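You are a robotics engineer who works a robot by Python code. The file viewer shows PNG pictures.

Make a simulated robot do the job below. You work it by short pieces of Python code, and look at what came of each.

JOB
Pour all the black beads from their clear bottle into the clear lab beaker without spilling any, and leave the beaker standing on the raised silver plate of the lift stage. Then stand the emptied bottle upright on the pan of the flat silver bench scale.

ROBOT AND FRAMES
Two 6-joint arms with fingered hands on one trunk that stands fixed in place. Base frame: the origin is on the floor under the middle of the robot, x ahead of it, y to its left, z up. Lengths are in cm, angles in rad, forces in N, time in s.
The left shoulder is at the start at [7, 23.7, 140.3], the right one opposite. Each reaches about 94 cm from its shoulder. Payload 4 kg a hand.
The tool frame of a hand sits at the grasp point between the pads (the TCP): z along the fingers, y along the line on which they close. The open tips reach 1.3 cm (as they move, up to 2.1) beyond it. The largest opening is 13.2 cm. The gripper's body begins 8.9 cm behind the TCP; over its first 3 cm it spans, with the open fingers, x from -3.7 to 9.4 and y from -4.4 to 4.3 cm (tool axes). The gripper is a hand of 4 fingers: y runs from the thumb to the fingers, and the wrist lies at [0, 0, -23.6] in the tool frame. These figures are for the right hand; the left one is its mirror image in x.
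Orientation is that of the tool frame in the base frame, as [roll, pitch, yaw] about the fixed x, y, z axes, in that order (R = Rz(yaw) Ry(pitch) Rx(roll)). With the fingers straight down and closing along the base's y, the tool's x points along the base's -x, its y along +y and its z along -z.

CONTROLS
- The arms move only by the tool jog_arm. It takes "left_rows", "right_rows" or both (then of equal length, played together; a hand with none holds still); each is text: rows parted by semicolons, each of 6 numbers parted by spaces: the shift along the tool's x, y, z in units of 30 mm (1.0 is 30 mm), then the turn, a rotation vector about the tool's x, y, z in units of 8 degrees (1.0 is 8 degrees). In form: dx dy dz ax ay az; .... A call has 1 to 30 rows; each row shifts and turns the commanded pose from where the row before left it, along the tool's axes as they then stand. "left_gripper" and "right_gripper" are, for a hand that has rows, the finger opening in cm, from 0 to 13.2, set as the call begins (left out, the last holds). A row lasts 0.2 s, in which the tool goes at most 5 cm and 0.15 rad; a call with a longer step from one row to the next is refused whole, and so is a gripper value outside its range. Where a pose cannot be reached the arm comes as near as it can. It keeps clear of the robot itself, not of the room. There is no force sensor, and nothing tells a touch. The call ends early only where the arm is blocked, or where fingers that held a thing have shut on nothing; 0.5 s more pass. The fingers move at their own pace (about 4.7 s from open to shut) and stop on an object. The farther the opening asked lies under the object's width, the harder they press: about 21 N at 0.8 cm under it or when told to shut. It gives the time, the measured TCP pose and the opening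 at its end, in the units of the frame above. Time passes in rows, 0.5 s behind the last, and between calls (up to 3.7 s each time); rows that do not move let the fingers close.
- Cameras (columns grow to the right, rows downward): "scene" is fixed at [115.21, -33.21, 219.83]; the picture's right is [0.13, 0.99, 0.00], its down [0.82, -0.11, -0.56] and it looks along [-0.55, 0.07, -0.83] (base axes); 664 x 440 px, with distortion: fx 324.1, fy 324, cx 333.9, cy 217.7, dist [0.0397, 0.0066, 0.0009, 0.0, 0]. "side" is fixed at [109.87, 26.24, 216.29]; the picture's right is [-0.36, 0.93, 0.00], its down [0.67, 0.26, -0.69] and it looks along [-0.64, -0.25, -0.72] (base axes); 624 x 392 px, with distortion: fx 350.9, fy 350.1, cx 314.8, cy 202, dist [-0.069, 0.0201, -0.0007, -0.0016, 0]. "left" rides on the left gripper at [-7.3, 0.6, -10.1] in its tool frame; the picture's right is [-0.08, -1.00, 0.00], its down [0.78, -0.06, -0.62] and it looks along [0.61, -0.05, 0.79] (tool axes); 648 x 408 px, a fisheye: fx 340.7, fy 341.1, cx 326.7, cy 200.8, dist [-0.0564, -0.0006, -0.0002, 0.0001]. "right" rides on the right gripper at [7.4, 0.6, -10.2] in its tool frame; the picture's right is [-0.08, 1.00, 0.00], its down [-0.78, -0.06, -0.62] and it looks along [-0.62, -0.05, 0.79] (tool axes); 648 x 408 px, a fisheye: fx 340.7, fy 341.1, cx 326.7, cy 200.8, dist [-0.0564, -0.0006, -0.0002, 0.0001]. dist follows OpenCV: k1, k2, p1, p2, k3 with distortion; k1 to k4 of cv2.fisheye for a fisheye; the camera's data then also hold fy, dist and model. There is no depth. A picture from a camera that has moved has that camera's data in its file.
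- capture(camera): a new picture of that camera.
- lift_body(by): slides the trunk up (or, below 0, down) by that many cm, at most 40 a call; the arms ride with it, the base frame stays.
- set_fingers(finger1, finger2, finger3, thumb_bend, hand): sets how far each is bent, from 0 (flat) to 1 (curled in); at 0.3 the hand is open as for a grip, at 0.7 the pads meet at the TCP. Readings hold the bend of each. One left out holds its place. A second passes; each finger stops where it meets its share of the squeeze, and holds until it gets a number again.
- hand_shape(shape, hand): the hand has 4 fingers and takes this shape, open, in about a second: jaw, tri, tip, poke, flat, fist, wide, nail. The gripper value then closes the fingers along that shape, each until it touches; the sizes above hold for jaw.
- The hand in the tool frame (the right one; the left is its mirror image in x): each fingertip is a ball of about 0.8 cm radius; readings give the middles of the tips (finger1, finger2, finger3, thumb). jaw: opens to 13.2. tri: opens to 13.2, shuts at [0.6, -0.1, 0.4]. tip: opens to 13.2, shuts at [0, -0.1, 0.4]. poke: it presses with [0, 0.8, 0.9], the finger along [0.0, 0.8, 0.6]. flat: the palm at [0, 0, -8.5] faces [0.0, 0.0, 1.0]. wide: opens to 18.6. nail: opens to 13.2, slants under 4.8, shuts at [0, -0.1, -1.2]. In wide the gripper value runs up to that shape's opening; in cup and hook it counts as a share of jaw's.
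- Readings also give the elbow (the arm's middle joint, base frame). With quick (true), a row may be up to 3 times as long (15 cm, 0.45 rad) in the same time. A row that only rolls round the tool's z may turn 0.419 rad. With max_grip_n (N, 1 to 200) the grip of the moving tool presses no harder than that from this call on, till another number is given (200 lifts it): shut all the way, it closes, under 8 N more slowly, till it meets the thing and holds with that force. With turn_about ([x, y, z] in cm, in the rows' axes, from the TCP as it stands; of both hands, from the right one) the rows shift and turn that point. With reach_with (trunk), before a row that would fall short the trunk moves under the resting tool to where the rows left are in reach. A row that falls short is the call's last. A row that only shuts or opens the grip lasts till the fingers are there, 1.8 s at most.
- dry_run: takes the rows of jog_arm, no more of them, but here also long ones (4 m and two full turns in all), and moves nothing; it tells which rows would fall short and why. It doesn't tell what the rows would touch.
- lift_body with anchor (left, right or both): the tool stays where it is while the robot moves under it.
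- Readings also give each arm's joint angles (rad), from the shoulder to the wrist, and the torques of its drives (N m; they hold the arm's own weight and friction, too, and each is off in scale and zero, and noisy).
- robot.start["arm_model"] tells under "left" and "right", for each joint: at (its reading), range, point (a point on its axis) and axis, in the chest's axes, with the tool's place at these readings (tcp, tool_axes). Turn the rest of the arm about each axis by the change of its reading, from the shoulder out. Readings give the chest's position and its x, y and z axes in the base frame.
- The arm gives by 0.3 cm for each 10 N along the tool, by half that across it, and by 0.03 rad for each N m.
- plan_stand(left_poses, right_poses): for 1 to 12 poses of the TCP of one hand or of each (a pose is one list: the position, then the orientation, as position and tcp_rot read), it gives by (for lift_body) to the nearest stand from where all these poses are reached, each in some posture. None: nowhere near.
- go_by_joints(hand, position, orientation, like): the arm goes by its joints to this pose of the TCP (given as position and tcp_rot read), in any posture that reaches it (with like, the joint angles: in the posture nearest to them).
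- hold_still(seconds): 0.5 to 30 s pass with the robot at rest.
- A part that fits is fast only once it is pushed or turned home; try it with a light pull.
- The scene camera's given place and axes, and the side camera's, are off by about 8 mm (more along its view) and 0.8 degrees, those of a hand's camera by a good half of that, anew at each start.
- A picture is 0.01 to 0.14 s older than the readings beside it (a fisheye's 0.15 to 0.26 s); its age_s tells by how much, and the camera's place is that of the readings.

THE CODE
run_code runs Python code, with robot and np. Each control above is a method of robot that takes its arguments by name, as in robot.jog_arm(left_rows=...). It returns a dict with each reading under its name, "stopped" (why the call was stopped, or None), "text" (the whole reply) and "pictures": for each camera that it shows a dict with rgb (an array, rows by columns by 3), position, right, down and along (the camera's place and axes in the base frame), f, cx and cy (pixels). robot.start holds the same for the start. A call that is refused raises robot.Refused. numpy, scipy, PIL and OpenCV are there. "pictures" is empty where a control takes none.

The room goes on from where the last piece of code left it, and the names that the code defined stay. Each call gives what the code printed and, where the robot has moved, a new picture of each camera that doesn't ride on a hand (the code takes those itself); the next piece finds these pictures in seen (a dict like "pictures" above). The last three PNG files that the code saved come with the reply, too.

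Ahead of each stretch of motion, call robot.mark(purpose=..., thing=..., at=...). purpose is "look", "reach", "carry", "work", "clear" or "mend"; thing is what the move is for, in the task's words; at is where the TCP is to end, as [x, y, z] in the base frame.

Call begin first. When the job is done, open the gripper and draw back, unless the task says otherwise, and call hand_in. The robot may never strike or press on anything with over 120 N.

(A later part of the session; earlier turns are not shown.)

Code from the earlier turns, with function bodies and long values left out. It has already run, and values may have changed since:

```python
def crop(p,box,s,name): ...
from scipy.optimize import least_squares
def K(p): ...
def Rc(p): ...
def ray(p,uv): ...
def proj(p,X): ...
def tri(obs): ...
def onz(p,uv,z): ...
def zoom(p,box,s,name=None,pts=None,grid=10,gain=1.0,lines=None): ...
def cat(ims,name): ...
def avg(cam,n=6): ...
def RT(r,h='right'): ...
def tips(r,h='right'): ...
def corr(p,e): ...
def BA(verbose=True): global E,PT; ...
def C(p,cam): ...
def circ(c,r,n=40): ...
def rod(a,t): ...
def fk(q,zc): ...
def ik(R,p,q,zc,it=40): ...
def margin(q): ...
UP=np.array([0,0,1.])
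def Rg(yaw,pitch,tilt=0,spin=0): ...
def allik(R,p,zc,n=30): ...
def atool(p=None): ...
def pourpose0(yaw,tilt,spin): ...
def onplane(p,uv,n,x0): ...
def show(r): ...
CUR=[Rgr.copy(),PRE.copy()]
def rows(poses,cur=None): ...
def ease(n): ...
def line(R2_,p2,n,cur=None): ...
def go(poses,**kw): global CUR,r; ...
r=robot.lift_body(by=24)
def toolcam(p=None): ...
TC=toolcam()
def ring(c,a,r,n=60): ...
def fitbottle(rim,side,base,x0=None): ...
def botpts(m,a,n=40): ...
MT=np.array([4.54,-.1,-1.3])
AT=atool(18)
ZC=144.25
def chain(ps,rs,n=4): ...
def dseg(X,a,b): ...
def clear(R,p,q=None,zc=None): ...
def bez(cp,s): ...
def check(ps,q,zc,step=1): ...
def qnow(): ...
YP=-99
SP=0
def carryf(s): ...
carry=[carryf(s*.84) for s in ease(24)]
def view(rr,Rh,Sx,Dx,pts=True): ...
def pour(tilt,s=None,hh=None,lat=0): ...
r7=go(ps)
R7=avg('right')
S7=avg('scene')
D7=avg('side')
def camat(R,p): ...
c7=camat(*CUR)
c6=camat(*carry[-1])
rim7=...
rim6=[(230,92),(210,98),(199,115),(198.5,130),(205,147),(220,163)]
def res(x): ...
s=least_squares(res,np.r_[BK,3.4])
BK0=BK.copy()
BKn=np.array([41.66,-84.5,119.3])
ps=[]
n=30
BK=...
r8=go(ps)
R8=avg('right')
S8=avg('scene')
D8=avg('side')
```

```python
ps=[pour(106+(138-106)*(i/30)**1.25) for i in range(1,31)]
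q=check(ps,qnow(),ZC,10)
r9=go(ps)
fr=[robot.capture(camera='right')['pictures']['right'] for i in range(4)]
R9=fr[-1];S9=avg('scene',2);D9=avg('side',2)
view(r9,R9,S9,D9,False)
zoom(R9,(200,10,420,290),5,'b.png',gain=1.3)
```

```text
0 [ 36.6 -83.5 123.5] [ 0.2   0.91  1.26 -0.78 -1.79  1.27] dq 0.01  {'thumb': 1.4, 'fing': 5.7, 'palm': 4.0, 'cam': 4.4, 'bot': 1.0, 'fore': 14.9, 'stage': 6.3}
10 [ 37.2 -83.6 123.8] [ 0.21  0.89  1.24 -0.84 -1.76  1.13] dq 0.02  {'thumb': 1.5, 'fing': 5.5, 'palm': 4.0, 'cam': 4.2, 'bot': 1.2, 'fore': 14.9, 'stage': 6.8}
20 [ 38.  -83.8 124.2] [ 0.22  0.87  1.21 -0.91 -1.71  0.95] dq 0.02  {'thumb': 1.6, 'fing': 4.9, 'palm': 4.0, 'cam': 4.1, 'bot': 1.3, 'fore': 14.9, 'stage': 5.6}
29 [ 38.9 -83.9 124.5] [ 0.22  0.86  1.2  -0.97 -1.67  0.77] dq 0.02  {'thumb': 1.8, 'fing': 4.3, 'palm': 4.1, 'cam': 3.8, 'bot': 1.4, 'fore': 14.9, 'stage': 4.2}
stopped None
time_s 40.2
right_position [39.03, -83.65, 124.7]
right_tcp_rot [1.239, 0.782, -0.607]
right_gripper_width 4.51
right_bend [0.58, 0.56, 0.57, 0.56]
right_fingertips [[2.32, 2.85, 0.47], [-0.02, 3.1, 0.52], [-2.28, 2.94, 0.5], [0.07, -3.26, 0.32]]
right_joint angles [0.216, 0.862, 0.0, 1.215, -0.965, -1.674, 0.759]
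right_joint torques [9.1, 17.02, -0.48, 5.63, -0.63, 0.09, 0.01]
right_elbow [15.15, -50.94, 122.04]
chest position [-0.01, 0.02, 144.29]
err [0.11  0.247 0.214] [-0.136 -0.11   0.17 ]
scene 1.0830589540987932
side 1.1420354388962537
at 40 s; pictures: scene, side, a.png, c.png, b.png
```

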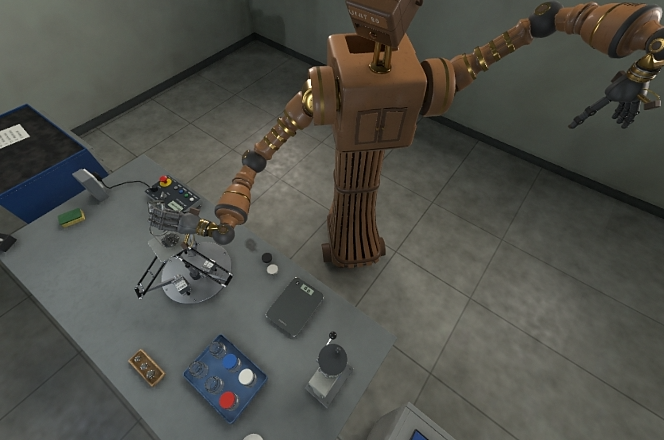

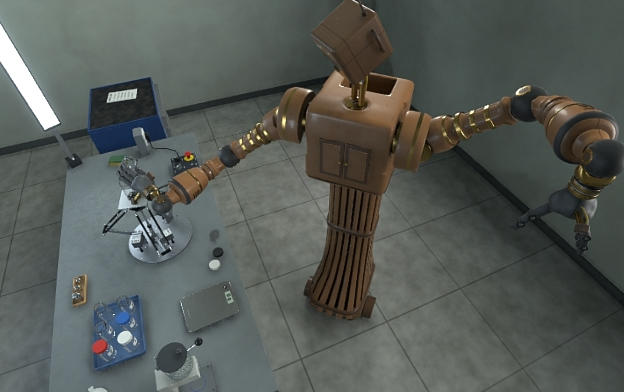

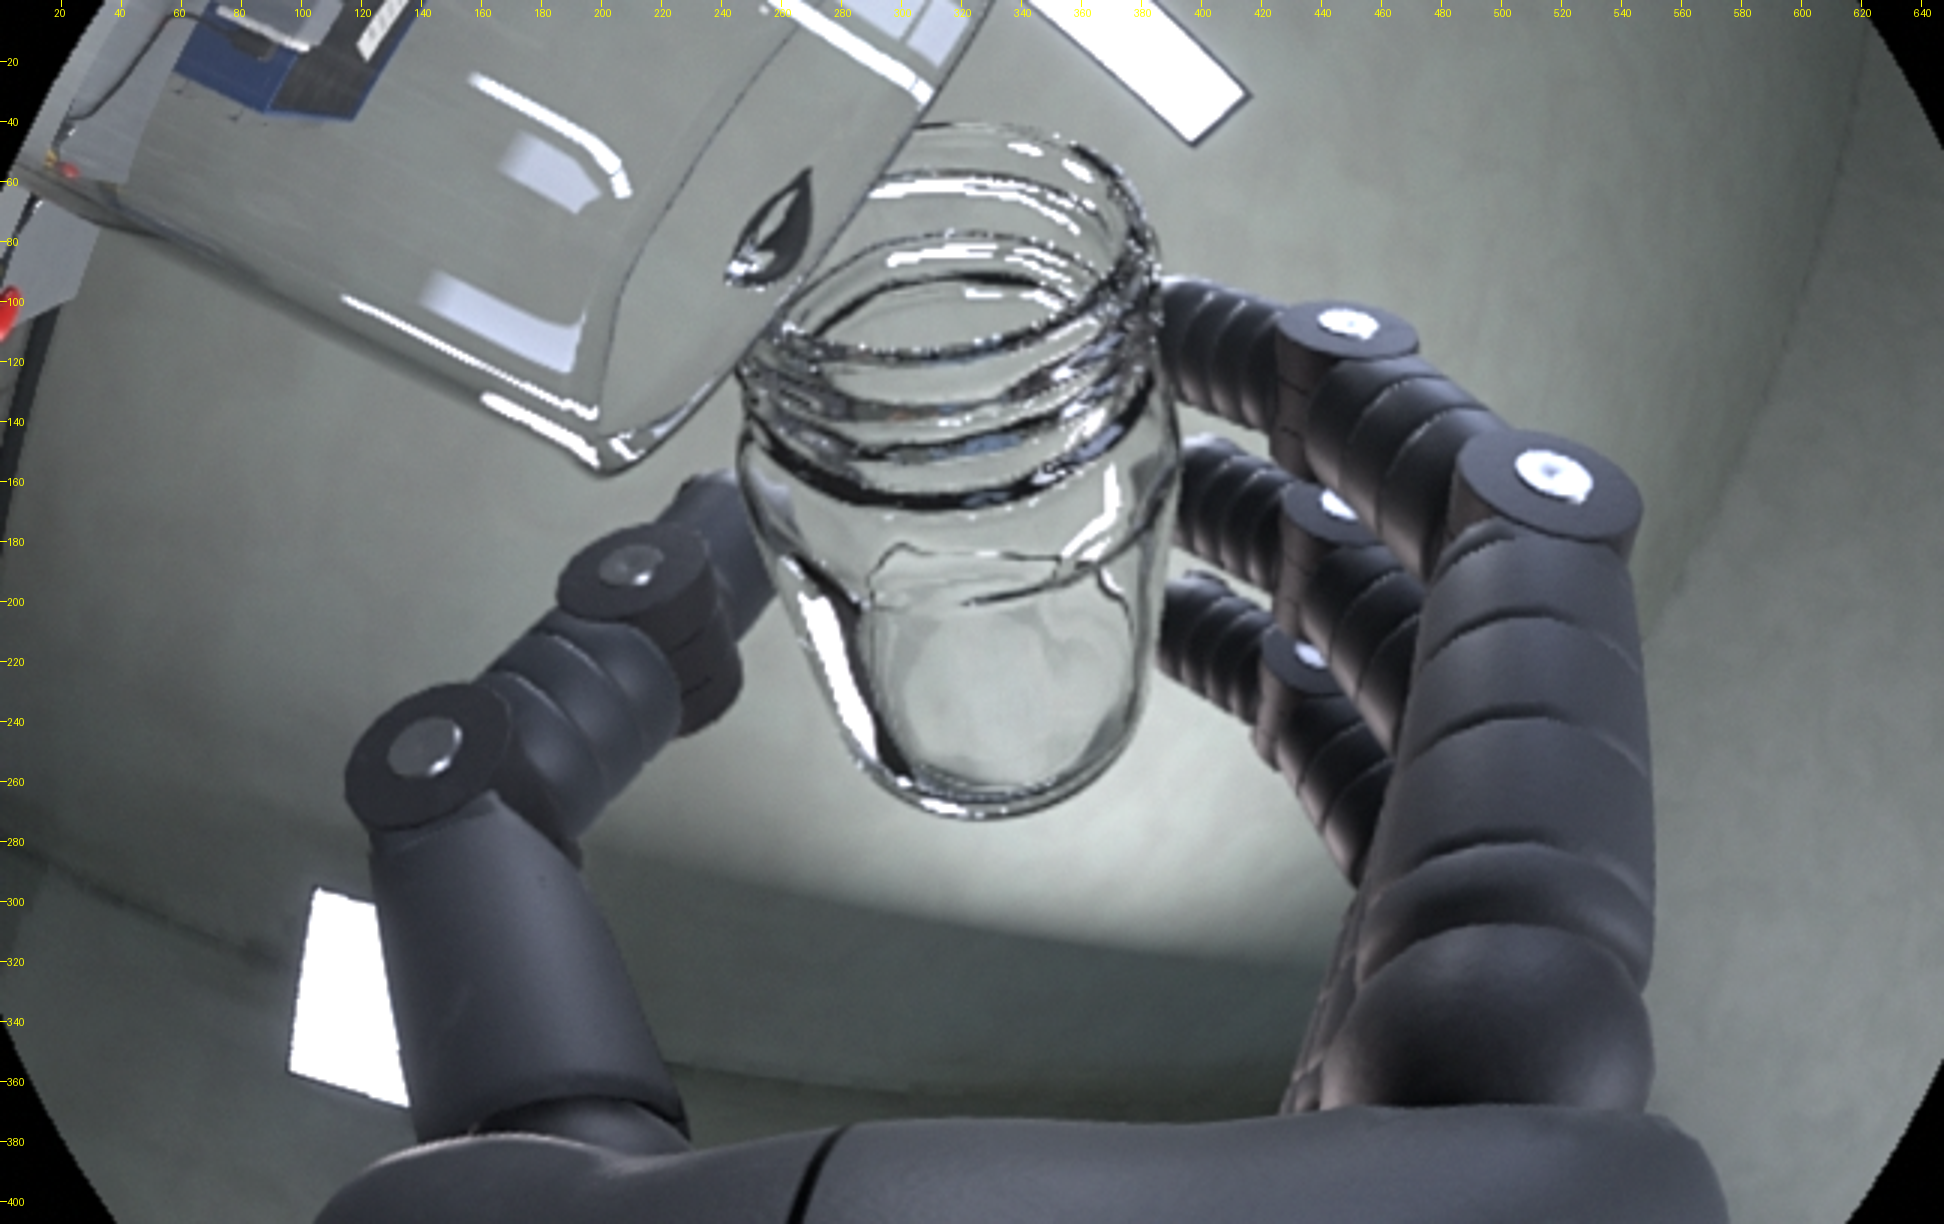

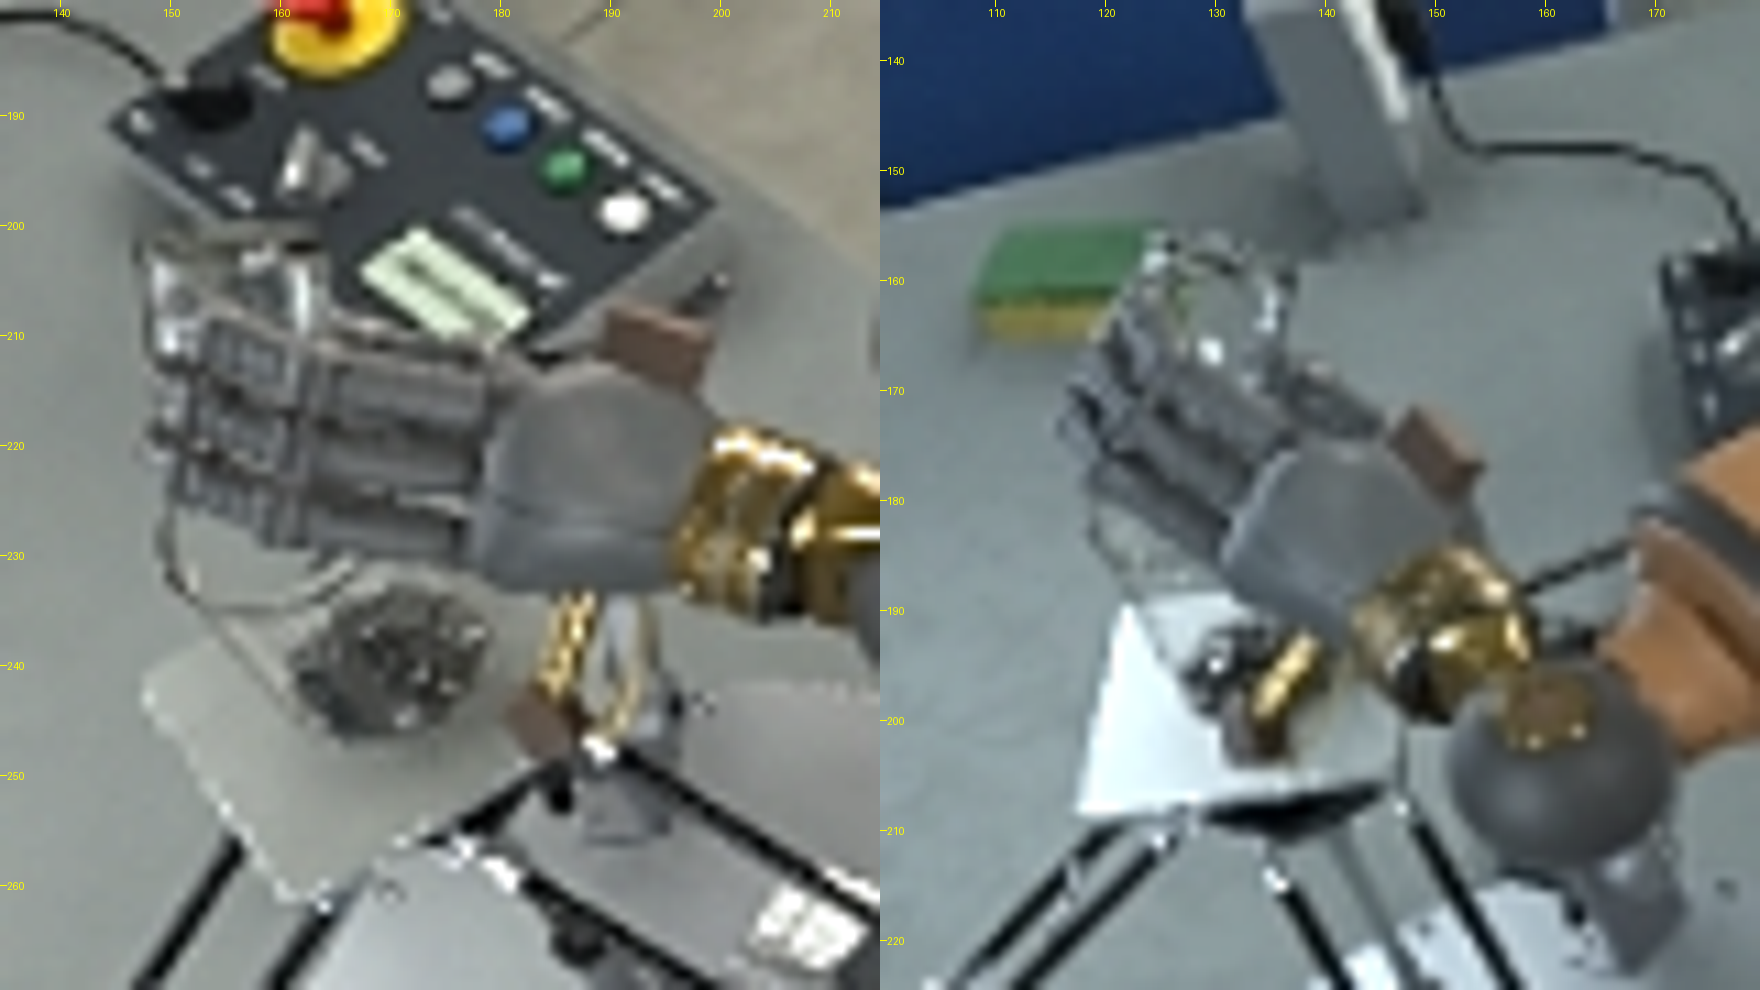

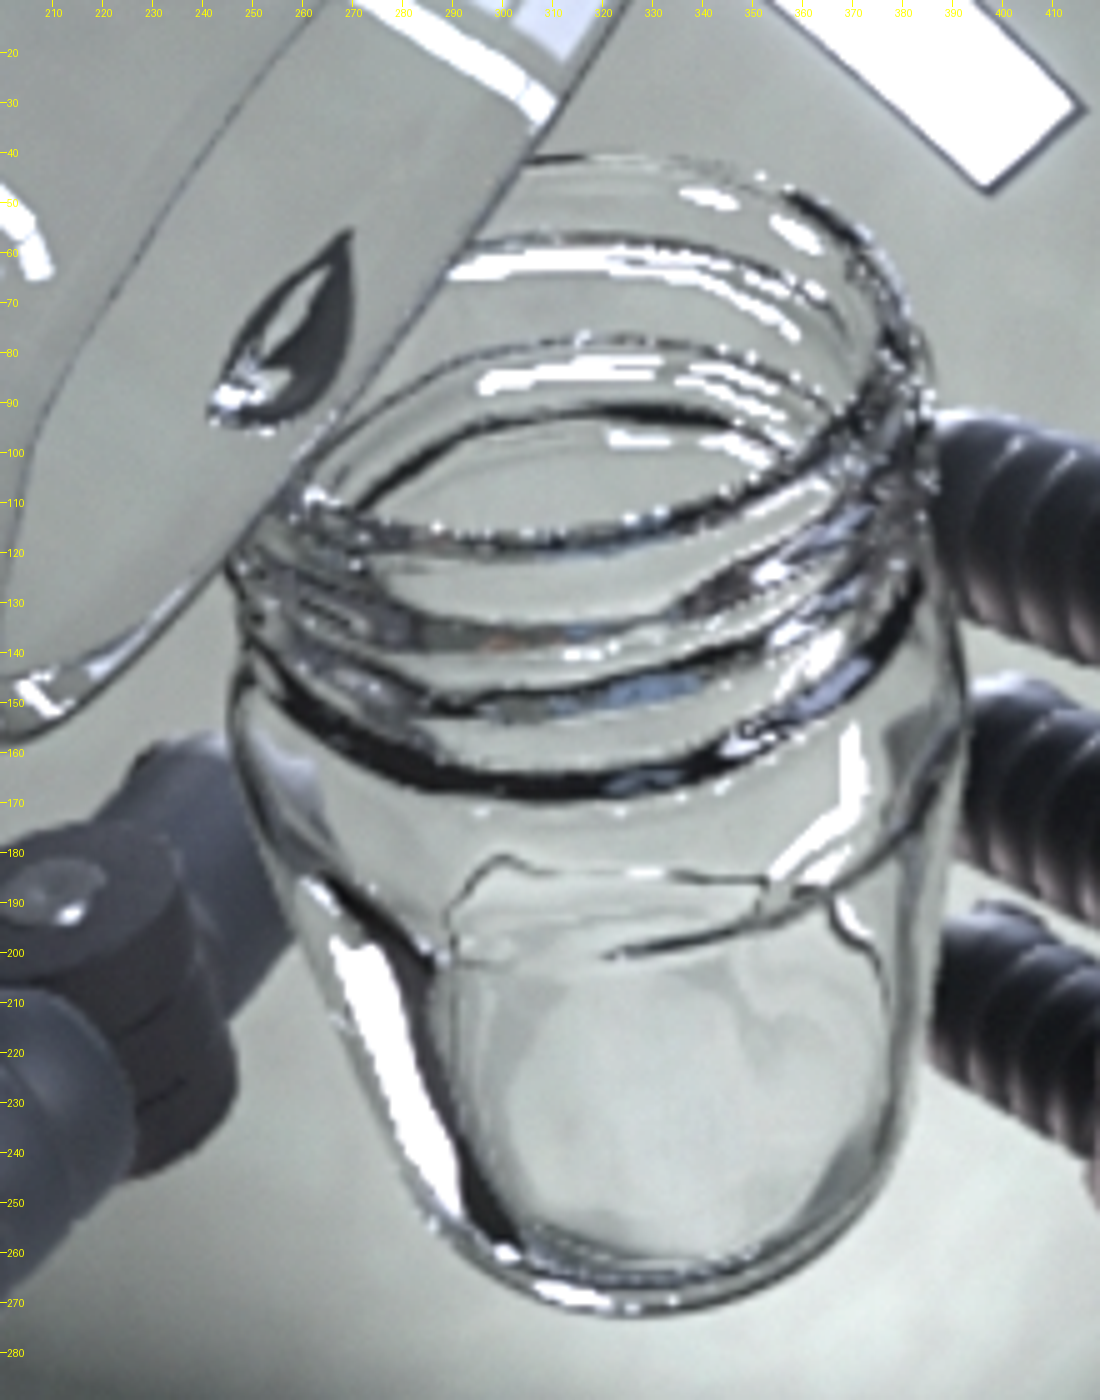

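```python
R9=avg('right',6)
dn=CUR[0].T@(-UP);dn-=AT*(dn@AT);dn/=np.linalg.norm(dn)
P_=proj(TC,np.array([MT-AT*s+dn*rr for s,rr in [(0,1.7),(.8,1.7),(1.6,1.7),(2.1,1.95),(2.6,2.2),(3.5,2.2),(5,2.2)]]))
cat([zoom(x,(230,70,320,200),7,gain=1.4,pts=P_) for x in (R7,R8,R9)],'a.png')
q=check([pour(t) for t in (142,146,150,154)],qnow(),ZC)
```

```text
right 3.2780199592833266
0 [ 39.2 -83.9 124.6] [ 0.22  0.86  1.2  -0.98 -1.65  0.7 ] dq 0.06  {'thumb': 2.0, 'fing': 4.2, 'palm': 4.1, 'cam': 3.7, 'bot': 1.5, 'fore': 14.9, 'stage': 3.8}
1 [ 39.5 -84.  124.8] [ 0.21  0.86  1.2  -0.99 -1.64  0.64] dq 0.06  {'thumb': 2.2, 'fing': 4.0, 'palm': 4.1, 'cam': 3.5, 'bot': 1.5, 'fore': 14.9, 'stage': 3.4}
2 [ 39.8 -84.  124.9] [ 0.21  0.86  1.2  -1.   -1.62  0.57] dq 0.06  {'thumb': 2.3, 'fing': 3.8, 'palm': 4.1, 'cam': 3.4, 'bot': 1.6, 'fore': 14.9, 'stage': 3.1}
3 [ 40.2 -84.1 124.9] [ 0.2   0.86  1.2  -1.01 -1.6   0.51] dq 0.06  {'thumb': 2.4, 'fing': 3.6, 'palm': 4.0, 'cam': 3.2, 'bot': 1.6, 'fore': 14.9, 'stage': 2.7}
at 40 s; pictures: a.png
```

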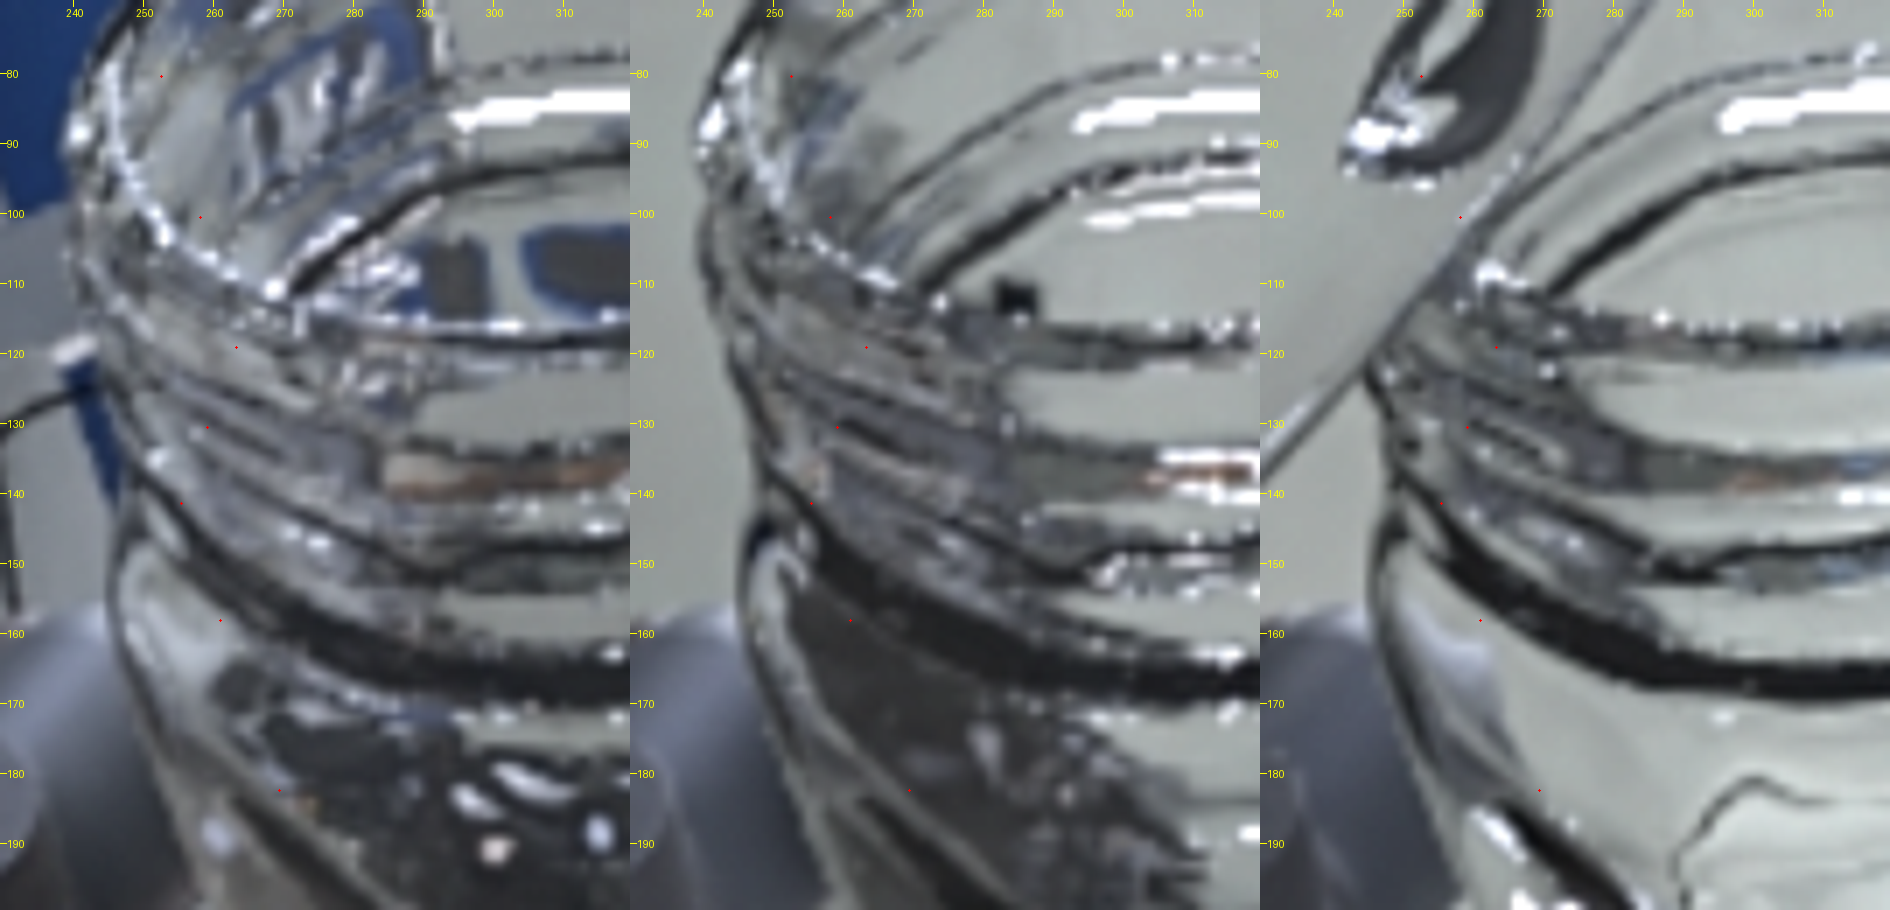

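```python
fin=[pour(138+15*s) for s in ease(8)]+[pour(153)]*4
YPL=-5;SPOT=np.array([64.6,-43.1]);Rpl=Rg(YPL,18)
base_t=MT-AT*8.9
PLC=np.r_[SPOT,79.55]-Rpl@base_t;print(PLC)
HI=PLC+UP*25
def back(u):
    if u<.4:
        s=u/.4;t=153-(153-60)*s
        R,p=pour(t);p=p+UP*np.interp(s,[0,.35,1],[0,1.6,1.6]);return R,p
    s=1-(u-.4)/.6
    p=bez([HI,(62,-50,121),(45.5,-71,130),pour(60)[1]+UP*1.6],s)
    w=np.clip((s-.3)/.7,0,1)**1.3
    return Rg(YPL+(YP-YPL)*s,18,60*w,0),p
from scipy.ndimage import gaussian_filter1d
def smooth(ps,sg):
    P_=gaussian_filter1d(np.array([p for R,p in ps]),sg,axis=0,mode='nearest');M=gaussian_filter1d(np.array([R for R,p in ps]),sg,axis=0,mode='nearest')
    o=[]
    for m_,p in zip(M,P_):
        u,s,vt=np.linalg.svd(m_);o.append((u@vt,p))
    o[-1]=ps[-1];return o
b1=smooth([back(.66*s) for s in ease(30)],.8);b2=[back(.66+.34*s) for s in ease(18)]
q=check(fin,qnow(),ZC,4);q=check(b1,q,ZC,2);q=check(b2,q,ZC,2);_=rows(b1,fin[-1]);_=rows(b2,b1[-1])
print(ik(Rpl,PLC,q,ZC-22))
```

```text
[ 64.425 -43.185  83.73 ]
0 [ 39.  -83.9 124.5] [ 0.22  0.86  1.2  -0.97 -1.66  0.75] dq 0.02  {'thumb': 1.9, 'fing': 4.3, 'palm': 4.1, 'cam': 3.8, 'bot': 1.4, 'fore': 14.9, 'stage': 4.2}
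4 [ 39.7 -84.  124.8] [ 0.21  0.86  1.2  -1.   -1.63  0.6 ] dq 0.04  {'thumb': 2.3, 'fing': 3.9, 'palm': 4.1, 'cam': 3.5, 'bot': 1.5, 'fore': 14.9, 'stage': 3.2}
8 [ 40.1 -84.1 124.9] [ 0.2   0.86  1.2  -1.01 -1.61  0.53] dq 0.00  {'thumb': 2.4, 'fing': 3.6, 'palm': 4.0, 'cam': 3.3, 'bot': 1.6, 'fore': 14.9, 'stage': 2.8}
11 [ 40.1 -84.1 124.9] [ 0.2   0.86  1.2  -1.01 -1.61  0.53] dq 0.00  {'thumb': 2.4, 'fing': 3.6, 'palm': 4.0, 'cam': 3.3, 'bot': 1.6, 'fore': 14.9, 'stage': 2.8}
0 [ 40.  -84.1 124.9] [ 0.2   0.86  1.2  -1.01 -1.61  0.54] dq 0.01  {'thumb': 2.4, 'fing': 3.7, 'palm': 4.1, 'cam': 3.3, 'bot': 1.6, 'fore': 14.9, 'stage': 2.9}
2 [ 39.7 -84.  125. ] [ 0.21  0.86  1.2  -1.   -1.63  0.59] dq 0.03  {'thumb': 2.4, 'fing': 4.1, 'palm': 4.1, 'cam': 3.4, 'bot': 1.7, 'fore': 14.9, 'stage': 3.4}
4 [ 39.2 -83.9 125.2] [ 0.21  0.87  1.21 -0.97 -1.66  0.7 ] dq 0.06  {'thumb': 2.3, 'fing': 4.7, 'palm': 4.1, 'cam': 3.7, 'bot': 1.8, 'fore': 14.9, 'stage': 4.4}
6 [ 38.4 -83.8 125.4] [ 0.22  0.88  1.23 -0.92 -1.7   0.85] dq 0.08  {'thumb': 2.2, 'fing': 5.5, 'palm': 4.0, 'cam': 4.0, 'bot': 2.1, 'fore': 14.9, 'stage': 5.9}
8 [ 37.5 -83.7 125.5] [ 0.21  0.91  1.26 -0.85 -1.76  1.03] dq 0.10  {'thumb': 2.1, 'fing': 6.5, 'palm': 4.1, 'cam': 4.3, 'bot': 2.6, 'fore': 14.9, 'stage': 7.9}
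10 [ 36.6 -83.5 125.1] [ 0.2   0.93  1.29 -0.76 -1.8   1.25] dq 0.12  {'thumb': 1.6, 'fing': 7.2, 'palm': 4.1, 'cam': 4.9, 'bot': 2.6, 'fore': 15.1, 'stage': 7.8}
12 [ 35.7 -83.4 124.5] [ 0.16  0.98  1.34 -0.63 -1.85  1.51] dq 0.13  {'thumb': 1.2, 'fing': 7.3, 'palm': 4.4, 'cam': 5.9, 'bot': 2.5, 'fore': 15.3, 'stage': 7.3}
14 [ 34.9 -83.3 124.5] [ 0.1   1.06  1.42 -0.45 -1.9   1.8 ] dq 0.15  {'thumb': 1.0, 'fing': 8.1, 'palm': 5.1, 'cam': 7.8, 'bot': 3.3, 'fore': 15.8, 'stage': 7.8}
16 [ 34.5 -82.6 125.6] [-0.02  1.2   1.53 -0.19 -1.94  2.14] dq 0.18  {'thumb': 2.0, 'fing': 9.6, 'palm': 7.3, 'cam': 11.1, 'bot': 4.8, 'fore': 17.6, 'stage': 9.6}
18 [ 37.4 -79.3 126.5] [-0.15  1.35  1.72  0.02 -1.92  2.46] dq 0.15  {'thumb': 4.2, 'fing': 9.3, 'palm': 11.8, 'cam': 15.8, 'bot': 4.5, 'fore': 22.0, 'stage': 11.2}
20 [ 41.1 -75.2 126.7] [-0.22  1.43  1.87  0.11 -1.85  2.68] dq 0.10  {'thumb': 7.3, 'fing': 9.1, 'palm': 16.1, 'cam': 20.2, 'bot': 4.9, 'fore': 25.5, 'stage': 11.8}
22 [ 44.4 -71.3 126.4] [-0.2   1.39  1.97  0.06 -1.78  2.76] dq 0.04  {'thumb': 11.6, 'fing': 10.2, 'palm': 19.6, 'cam': 23.5, 'bot': 7.5, 'fore': 27.5, 'stage': 12.3}
24 [ 47.1 -68.1 125.7] [-0.16  1.3   2.03 -0.02 -1.71  2.77] dq 0.04  {'thumb': 15.6, 'fing': 12.2, 'palm': 21.4, 'cam': 25.8, 'bot': 10.7, 'fore': 28.7, 'stage': 13.3}
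26 [ 49.  -65.8 125.1] [-0.14  1.23  2.06 -0.08 -1.65  2.76] dq 0.03  {'thumb': 18.6, 'fing': 14.1, 'palm': 22.8, 'cam': 27.2, 'bot': 13.4, 'fore': 29.4, 'stage': 14.3}
28 [ 50.  -64.5 124.7] [-0.13  1.19  2.08 -0.1  -1.61  2.76] dq 0.02  {'thumb': 20.2, 'fing': 15.3, 'palm': 23.5, 'cam': 27.9, 'bot': 14.9, 'fore': 29.8, 'stage': 15.0}
29 [ 50.2 -64.2 124.6] [-0.13  1.18  2.08 -0.11 -1.6   2.76] dq 0.01  {'thumb': 20.5, 'fing': 15.5, 'palm': 23.6, 'cam': 28.1, 'bot': 15.2, 'fore': 29.9, 'stage': 15.2}
0 [ 50.4 -64.  124.5] [-0.13  1.17  2.08 -0.11 -1.59  2.76] dq 0.01  {'thumb': 20.8, 'fing': 15.8, 'palm': 23.8, 'cam': 28.2, 'bot': 15.5, 'fore': 30.0, 'stage': 15.3}
2 [ 51.7 -62.3 123.9] [-0.12  1.12  2.09 -0.14 -1.53  2.76] dq 0.04  {'thumb': 23.0, 'fing': 17.5, 'palm': 24.8, 'cam': 29.1, 'bot': 17.6, 'fore': 30.4, 'stage': 16.5}
4 [ 54.  -59.3 122.6] [-0.1   1.03  2.1  -0.18 -1.41  2.75] dq 0.07  {'thumb': 26.7, 'fing': 20.6, 'palm': 26.5, 'cam': 30.4, 'bot': 21.5, 'fore': 31.2, 'stage': 18.9}
6 [ 56.7 -55.7 120.7] [-0.1   0.92  2.09 -0.21 -1.24  2.72] dq 0.09  {'thumb': 31.4, 'fing': 24.3, 'palm': 28.8, 'cam': 31.8, 'bot': 26.4, 'fore': 32.1, 'stage': 20.8}
8 [ 59.4 -51.9 118.1] [-0.09  0.81  2.05 -0.2  -1.05  2.65] dq 0.10  {'thumb': 36.1, 'fing': 28.2, 'palm': 31.1, 'cam': 33.5, 'bot': 31.2, 'fore': 33.0, 'stage': 21.9}
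10 [ 61.6 -48.5 115.3] [-0.08  0.71  1.99 -0.17 -0.87  2.5 ] dq 0.09  {'thumb': 39.0, 'fing': 31.3, 'palm': 33.3, 'cam': 35.5, 'bot': 35.3, 'fore': 33.8, 'stage': 22.5}
12 [ 63.2 -45.8 112.5] [-0.08  0.65  1.92 -0.09 -0.69  2.35] dq 0.08  {'thumb': 40.8, 'fing': 33.6, 'palm': 35.0, 'cam': 36.9, 'bot': 38.4, 'fore': 34.1, 'stage': 22.5}
14 [ 64.  -44.1 110.3] [-0.08  0.62  1.85  0.03 -0.56  2.19] dq 0.08  {'thumb': 41.8, 'fing': 35.0, 'palm': 35.4, 'cam': 37.8, 'bot': 40.3, 'fore': 33.9, 'stage': 21.9}
16 [ 64.4 -43.3 108.9] [-0.08  0.6   1.81  0.13 -0.49  2.08] dq 0.05  {'thumb': 42.1, 'fing': 35.7, 'palm': 35.4, 'cam': 38.2, 'bot': 41.2, 'fore': 33.7, 'stage': 21.5}
17 [ 64.4 -43.2 108.7] [-0.08  0.6   1.8   0.14 -0.48  2.06] dq 0.02  {'thumb': 42.1, 'fing': 35.8, 'palm': 35.4, 'cam': 38.2, 'bot': 41.3, 'fore': 33.6, 'stage': 21.4}
(array([-0.078,  0.553,  1.732,  0.132, -0.411,  2.013]), np.float64(0.0007692095115179075))
at 40 s; pictures: none, as the robot has not moved
```

```python
def back(u):
    if u<.4:
        s=u/.4;t=153-(153-60)*s
        R,p=pour(t);p=p+UP*np.interp(s,[0,.35,1],[0,1.4,1.0]);return R,p
    s=1-(u-.4)/.6
    p=bez([HI,(62.5,-51,120),(46.5,-71,128),pour(60)[1]+UP*1.0],s)
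    w=np.clip((s-.25)/.75,0,1)**1.1
    return Rg(YPL+(YP-YPL)*s,18,60*w,0),p
b1=smooth([back(.6*s) for s in ease(30)],.8);b2=[back(.6+.4*s) for s in ease(20)]
q=check(b1,ik(*fin[-1],qnow(),ZC)[0],ZC,2);_=rows(b1,fin[-1]);_=rows(b2,b1[-1])
qq=qnow();mx=0
for R_,p_ in fin+b1:
    qq,e=ik(R_,p_,qq,ZC);mx=max(mx,qq[1]);assert e<.05 and margin(qq)>.04 and min(clear(R_,p_).values())>.7
assert mx<1.36
robot.mark(purpose='work',thing='pour the black beads into the clear lab beaker',at=fin[-1][1].tolist())
go(fin)
assert r['stopped'] is None
robot.mark(purpose='carry',thing='emptied bottle to the pan of the bench scale',at=PLC.tolist())
r10=go(b1)
avg('right',3);R10=avg('right');S10=avg('scene');D10=avg('side')
view(r10,R10,S10,D10,False)
zoom(R10,(200,10,420,290),5,'b.png',gain=1.3)
```

```text
0 [ 40.  -84.1 124.9] [ 0.2   0.86  1.2  -1.01 -1.61  0.54] dq 0.01  {'thumb': 2.4, 'fing': 3.7, 'palm': 4.0, 'cam': 3.3, 'bot': 1.6, 'fore': 14.9, 'stage': 2.9}
2 [ 39.7 -84.  125. ] [ 0.21  0.86  1.2  -1.   -1.63  0.59] dq 0.03  {'thumb': 2.4, 'fing': 4.1, 'palm': 4.1, 'cam': 3.4, 'bot': 1.7, 'fore': 14.9, 'stage': 3.3}
4 [ 39.2 -83.9 125.1] [ 0.21  0.87  1.21 -0.98 -1.65  0.69] dq 0.05  {'thumb': 2.3, 'fing': 4.5, 'palm': 4.1, 'cam': 3.7, 'bot': 1.8, 'fore': 14.9, 'stage': 4.2}
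6 [ 38.6 -83.8 125.2] [ 0.22  0.88  1.22 -0.94 -1.69  0.82] dq 0.07  {'thumb': 2.1, 'fing': 5.3, 'palm': 4.0, 'cam': 4.0, 'bot': 2.0, 'fore': 14.9, 'stage': 5.5}
8 [ 37.7 -83.7 125.3] [ 0.21  0.9   1.25 -0.87 -1.74  0.98] dq 0.09  {'thumb': 2.0, 'fing': 6.2, 'palm': 4.0, 'cam': 4.2, 'bot': 2.3, 'fore': 14.9, 'stage': 7.2}
10 [ 36.9 -83.6 125. ] [ 0.2   0.92  1.28 -0.79 -1.79  1.18] dq 0.10  {'thumb': 1.7, 'fing': 6.8, 'palm': 4.1, 'cam': 4.6, 'bot': 2.4, 'fore': 15.0, 'stage': 7.7}
12 [ 36.  -83.4 124.3] [ 0.18  0.95  1.31 -0.69 -1.83  1.42] dq 0.12  {'thumb': 1.3, 'fing': 6.9, 'palm': 4.1, 'cam': 5.3, 'bot': 2.2, 'fore': 15.1, 'stage': 7.1}
14 [ 35.3 -83.3 123.9] [ 0.13  1.    1.37 -0.55 -1.87  1.67] dq 0.13  {'thumb': 1.0, 'fing': 7.1, 'palm': 4.4, 'cam': 6.4, 'bot': 2.3, 'fore': 15.4, 'stage': 7.0}
16 [ 34.5 -83.2 124.4] [ 0.06  1.1   1.45 -0.36 -1.91  1.95] dq 0.15  {'thumb': 1.0, 'fing': 8.3, 'palm': 5.5, 'cam': 8.5, 'bot': 3.5, 'fore': 16.1, 'stage': 7.9}
18 [ 35.2 -81.8 125.3] [-0.05  1.22  1.58 -0.15 -1.93  2.23] dq 0.13  {'thumb': 1.9, 'fing': 9.0, 'palm': 8.2, 'cam': 11.8, 'bot': 4.3, 'fore': 18.5, 'stage': 9.6}
20 [ 38.4 -78.6 125.6] [-0.1   1.26  1.72 -0.08 -1.9   2.38] dq 0.07  {'thumb': 3.6, 'fing': 8.4, 'palm': 12.1, 'cam': 15.8, 'bot': 3.7, 'fore': 22.0, 'stage': 10.5}
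22 [ 41.5 -75.3 125.6] [-0.11  1.25  1.83 -0.09 -1.86  2.46] dq 0.05  {'thumb': 6.4, 'fing': 8.3, 'palm': 15.5, 'cam': 19.2, 'bot': 4.1, 'fore': 24.4, 'stage': 10.7}
24 [ 44.  -72.5 125.3] [-0.09  1.21  1.9  -0.12 -1.81  2.49] dq 0.03  {'thumb': 9.7, 'fing': 9.0, 'palm': 18.2, 'cam': 21.8, 'bot': 6.0, 'fore': 26.0, 'stage': 10.9}
26 [ 45.8 -70.5 124.9] [-0.08  1.17  1.94 -0.15 -1.76  2.51] dq 0.02  {'thumb': 12.4, 'fing': 10.1, 'palm': 19.7, 'cam': 23.6, 'bot': 7.9, 'fore': 27.1, 'stage': 11.3}
28 [ 46.8 -69.3 124.7] [-0.08  1.14  1.96 -0.17 -1.73  2.52] dq 0.01  {'thumb': 13.8, 'fing': 10.9, 'palm': 20.3, 'cam': 24.5, 'bot': 9.1, 'fore': 27.6, 'stage': 11.7}
29 [ 47.  -69.1 124.6] [-0.08  1.14  1.97 -0.17 -1.73  2.52] dq 0.01  {'thumb': 14.1, 'fing': 11.0, 'palm': 20.5, 'cam': 24.7, 'bot': 9.3, 'fore': 27.7, 'stage': 11.8}
stopped None
time_s 42.7
right_position [40.18, -83.9, 125.02]
right_tcp_rot [1.028, 1.009, -0.777]
right_gripper_width 4.51
right_bend [0.58, 0.56, 0.57, 0.56]
right_fingertips [[2.32, 2.85, 0.47], [-0.02, 3.1, 0.52], [-2.28, 2.94, 0.5], [0.07, -3.26, 0.32]]
right_joint angles [0.202, 0.86, 0.0, 1.21, -1.011, -1.613, 0.522]
right_joint torques [9.92, 16.44, 0.08, 5.19, -0.78, 0.01, 0.08]
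right_elbow [14.81, -50.59, 122.1]
chest position [-0.02, 0.02, 144.29]
err [0.101 0.181 0.139] [-0.031 -0.135 -0.043]
stopped None
time_s 49.2
right_position [46.95, -68.95, 125.11]
right_tcp_rot [2.037, -0.952, -0.162]
right_gripper_width 4.51
right_bend [0.58, 0.56, 0.57, 0.56]
right_fingertips [[2.32, 2.85, 0.47], [-0.02, 3.1, 0.52], [-2.28, 2.94, 0.5], [0.07, -3.26, 0.32]]
right_joint angles [-0.073, 1.143, 0.0, 1.976, -0.171, -1.731, 2.519]
right_joint torques [7.92, 14.41, -0.39, 3.77, -0.7, 0.06, -0.04]
right_elbow [9.2, -56.35, 129.17]
chest position [-0.03, 0.03, 144.29]
err [-0.013  0.158  0.46 ] [-0.114 -0.287  0.221]
right 2.3453402684444957
right 1.386345825904629
scene 1.0823034992127725
side 1.1422902524951077
at 49 s; pictures: scene, side, a.png, c.png, b.png
```

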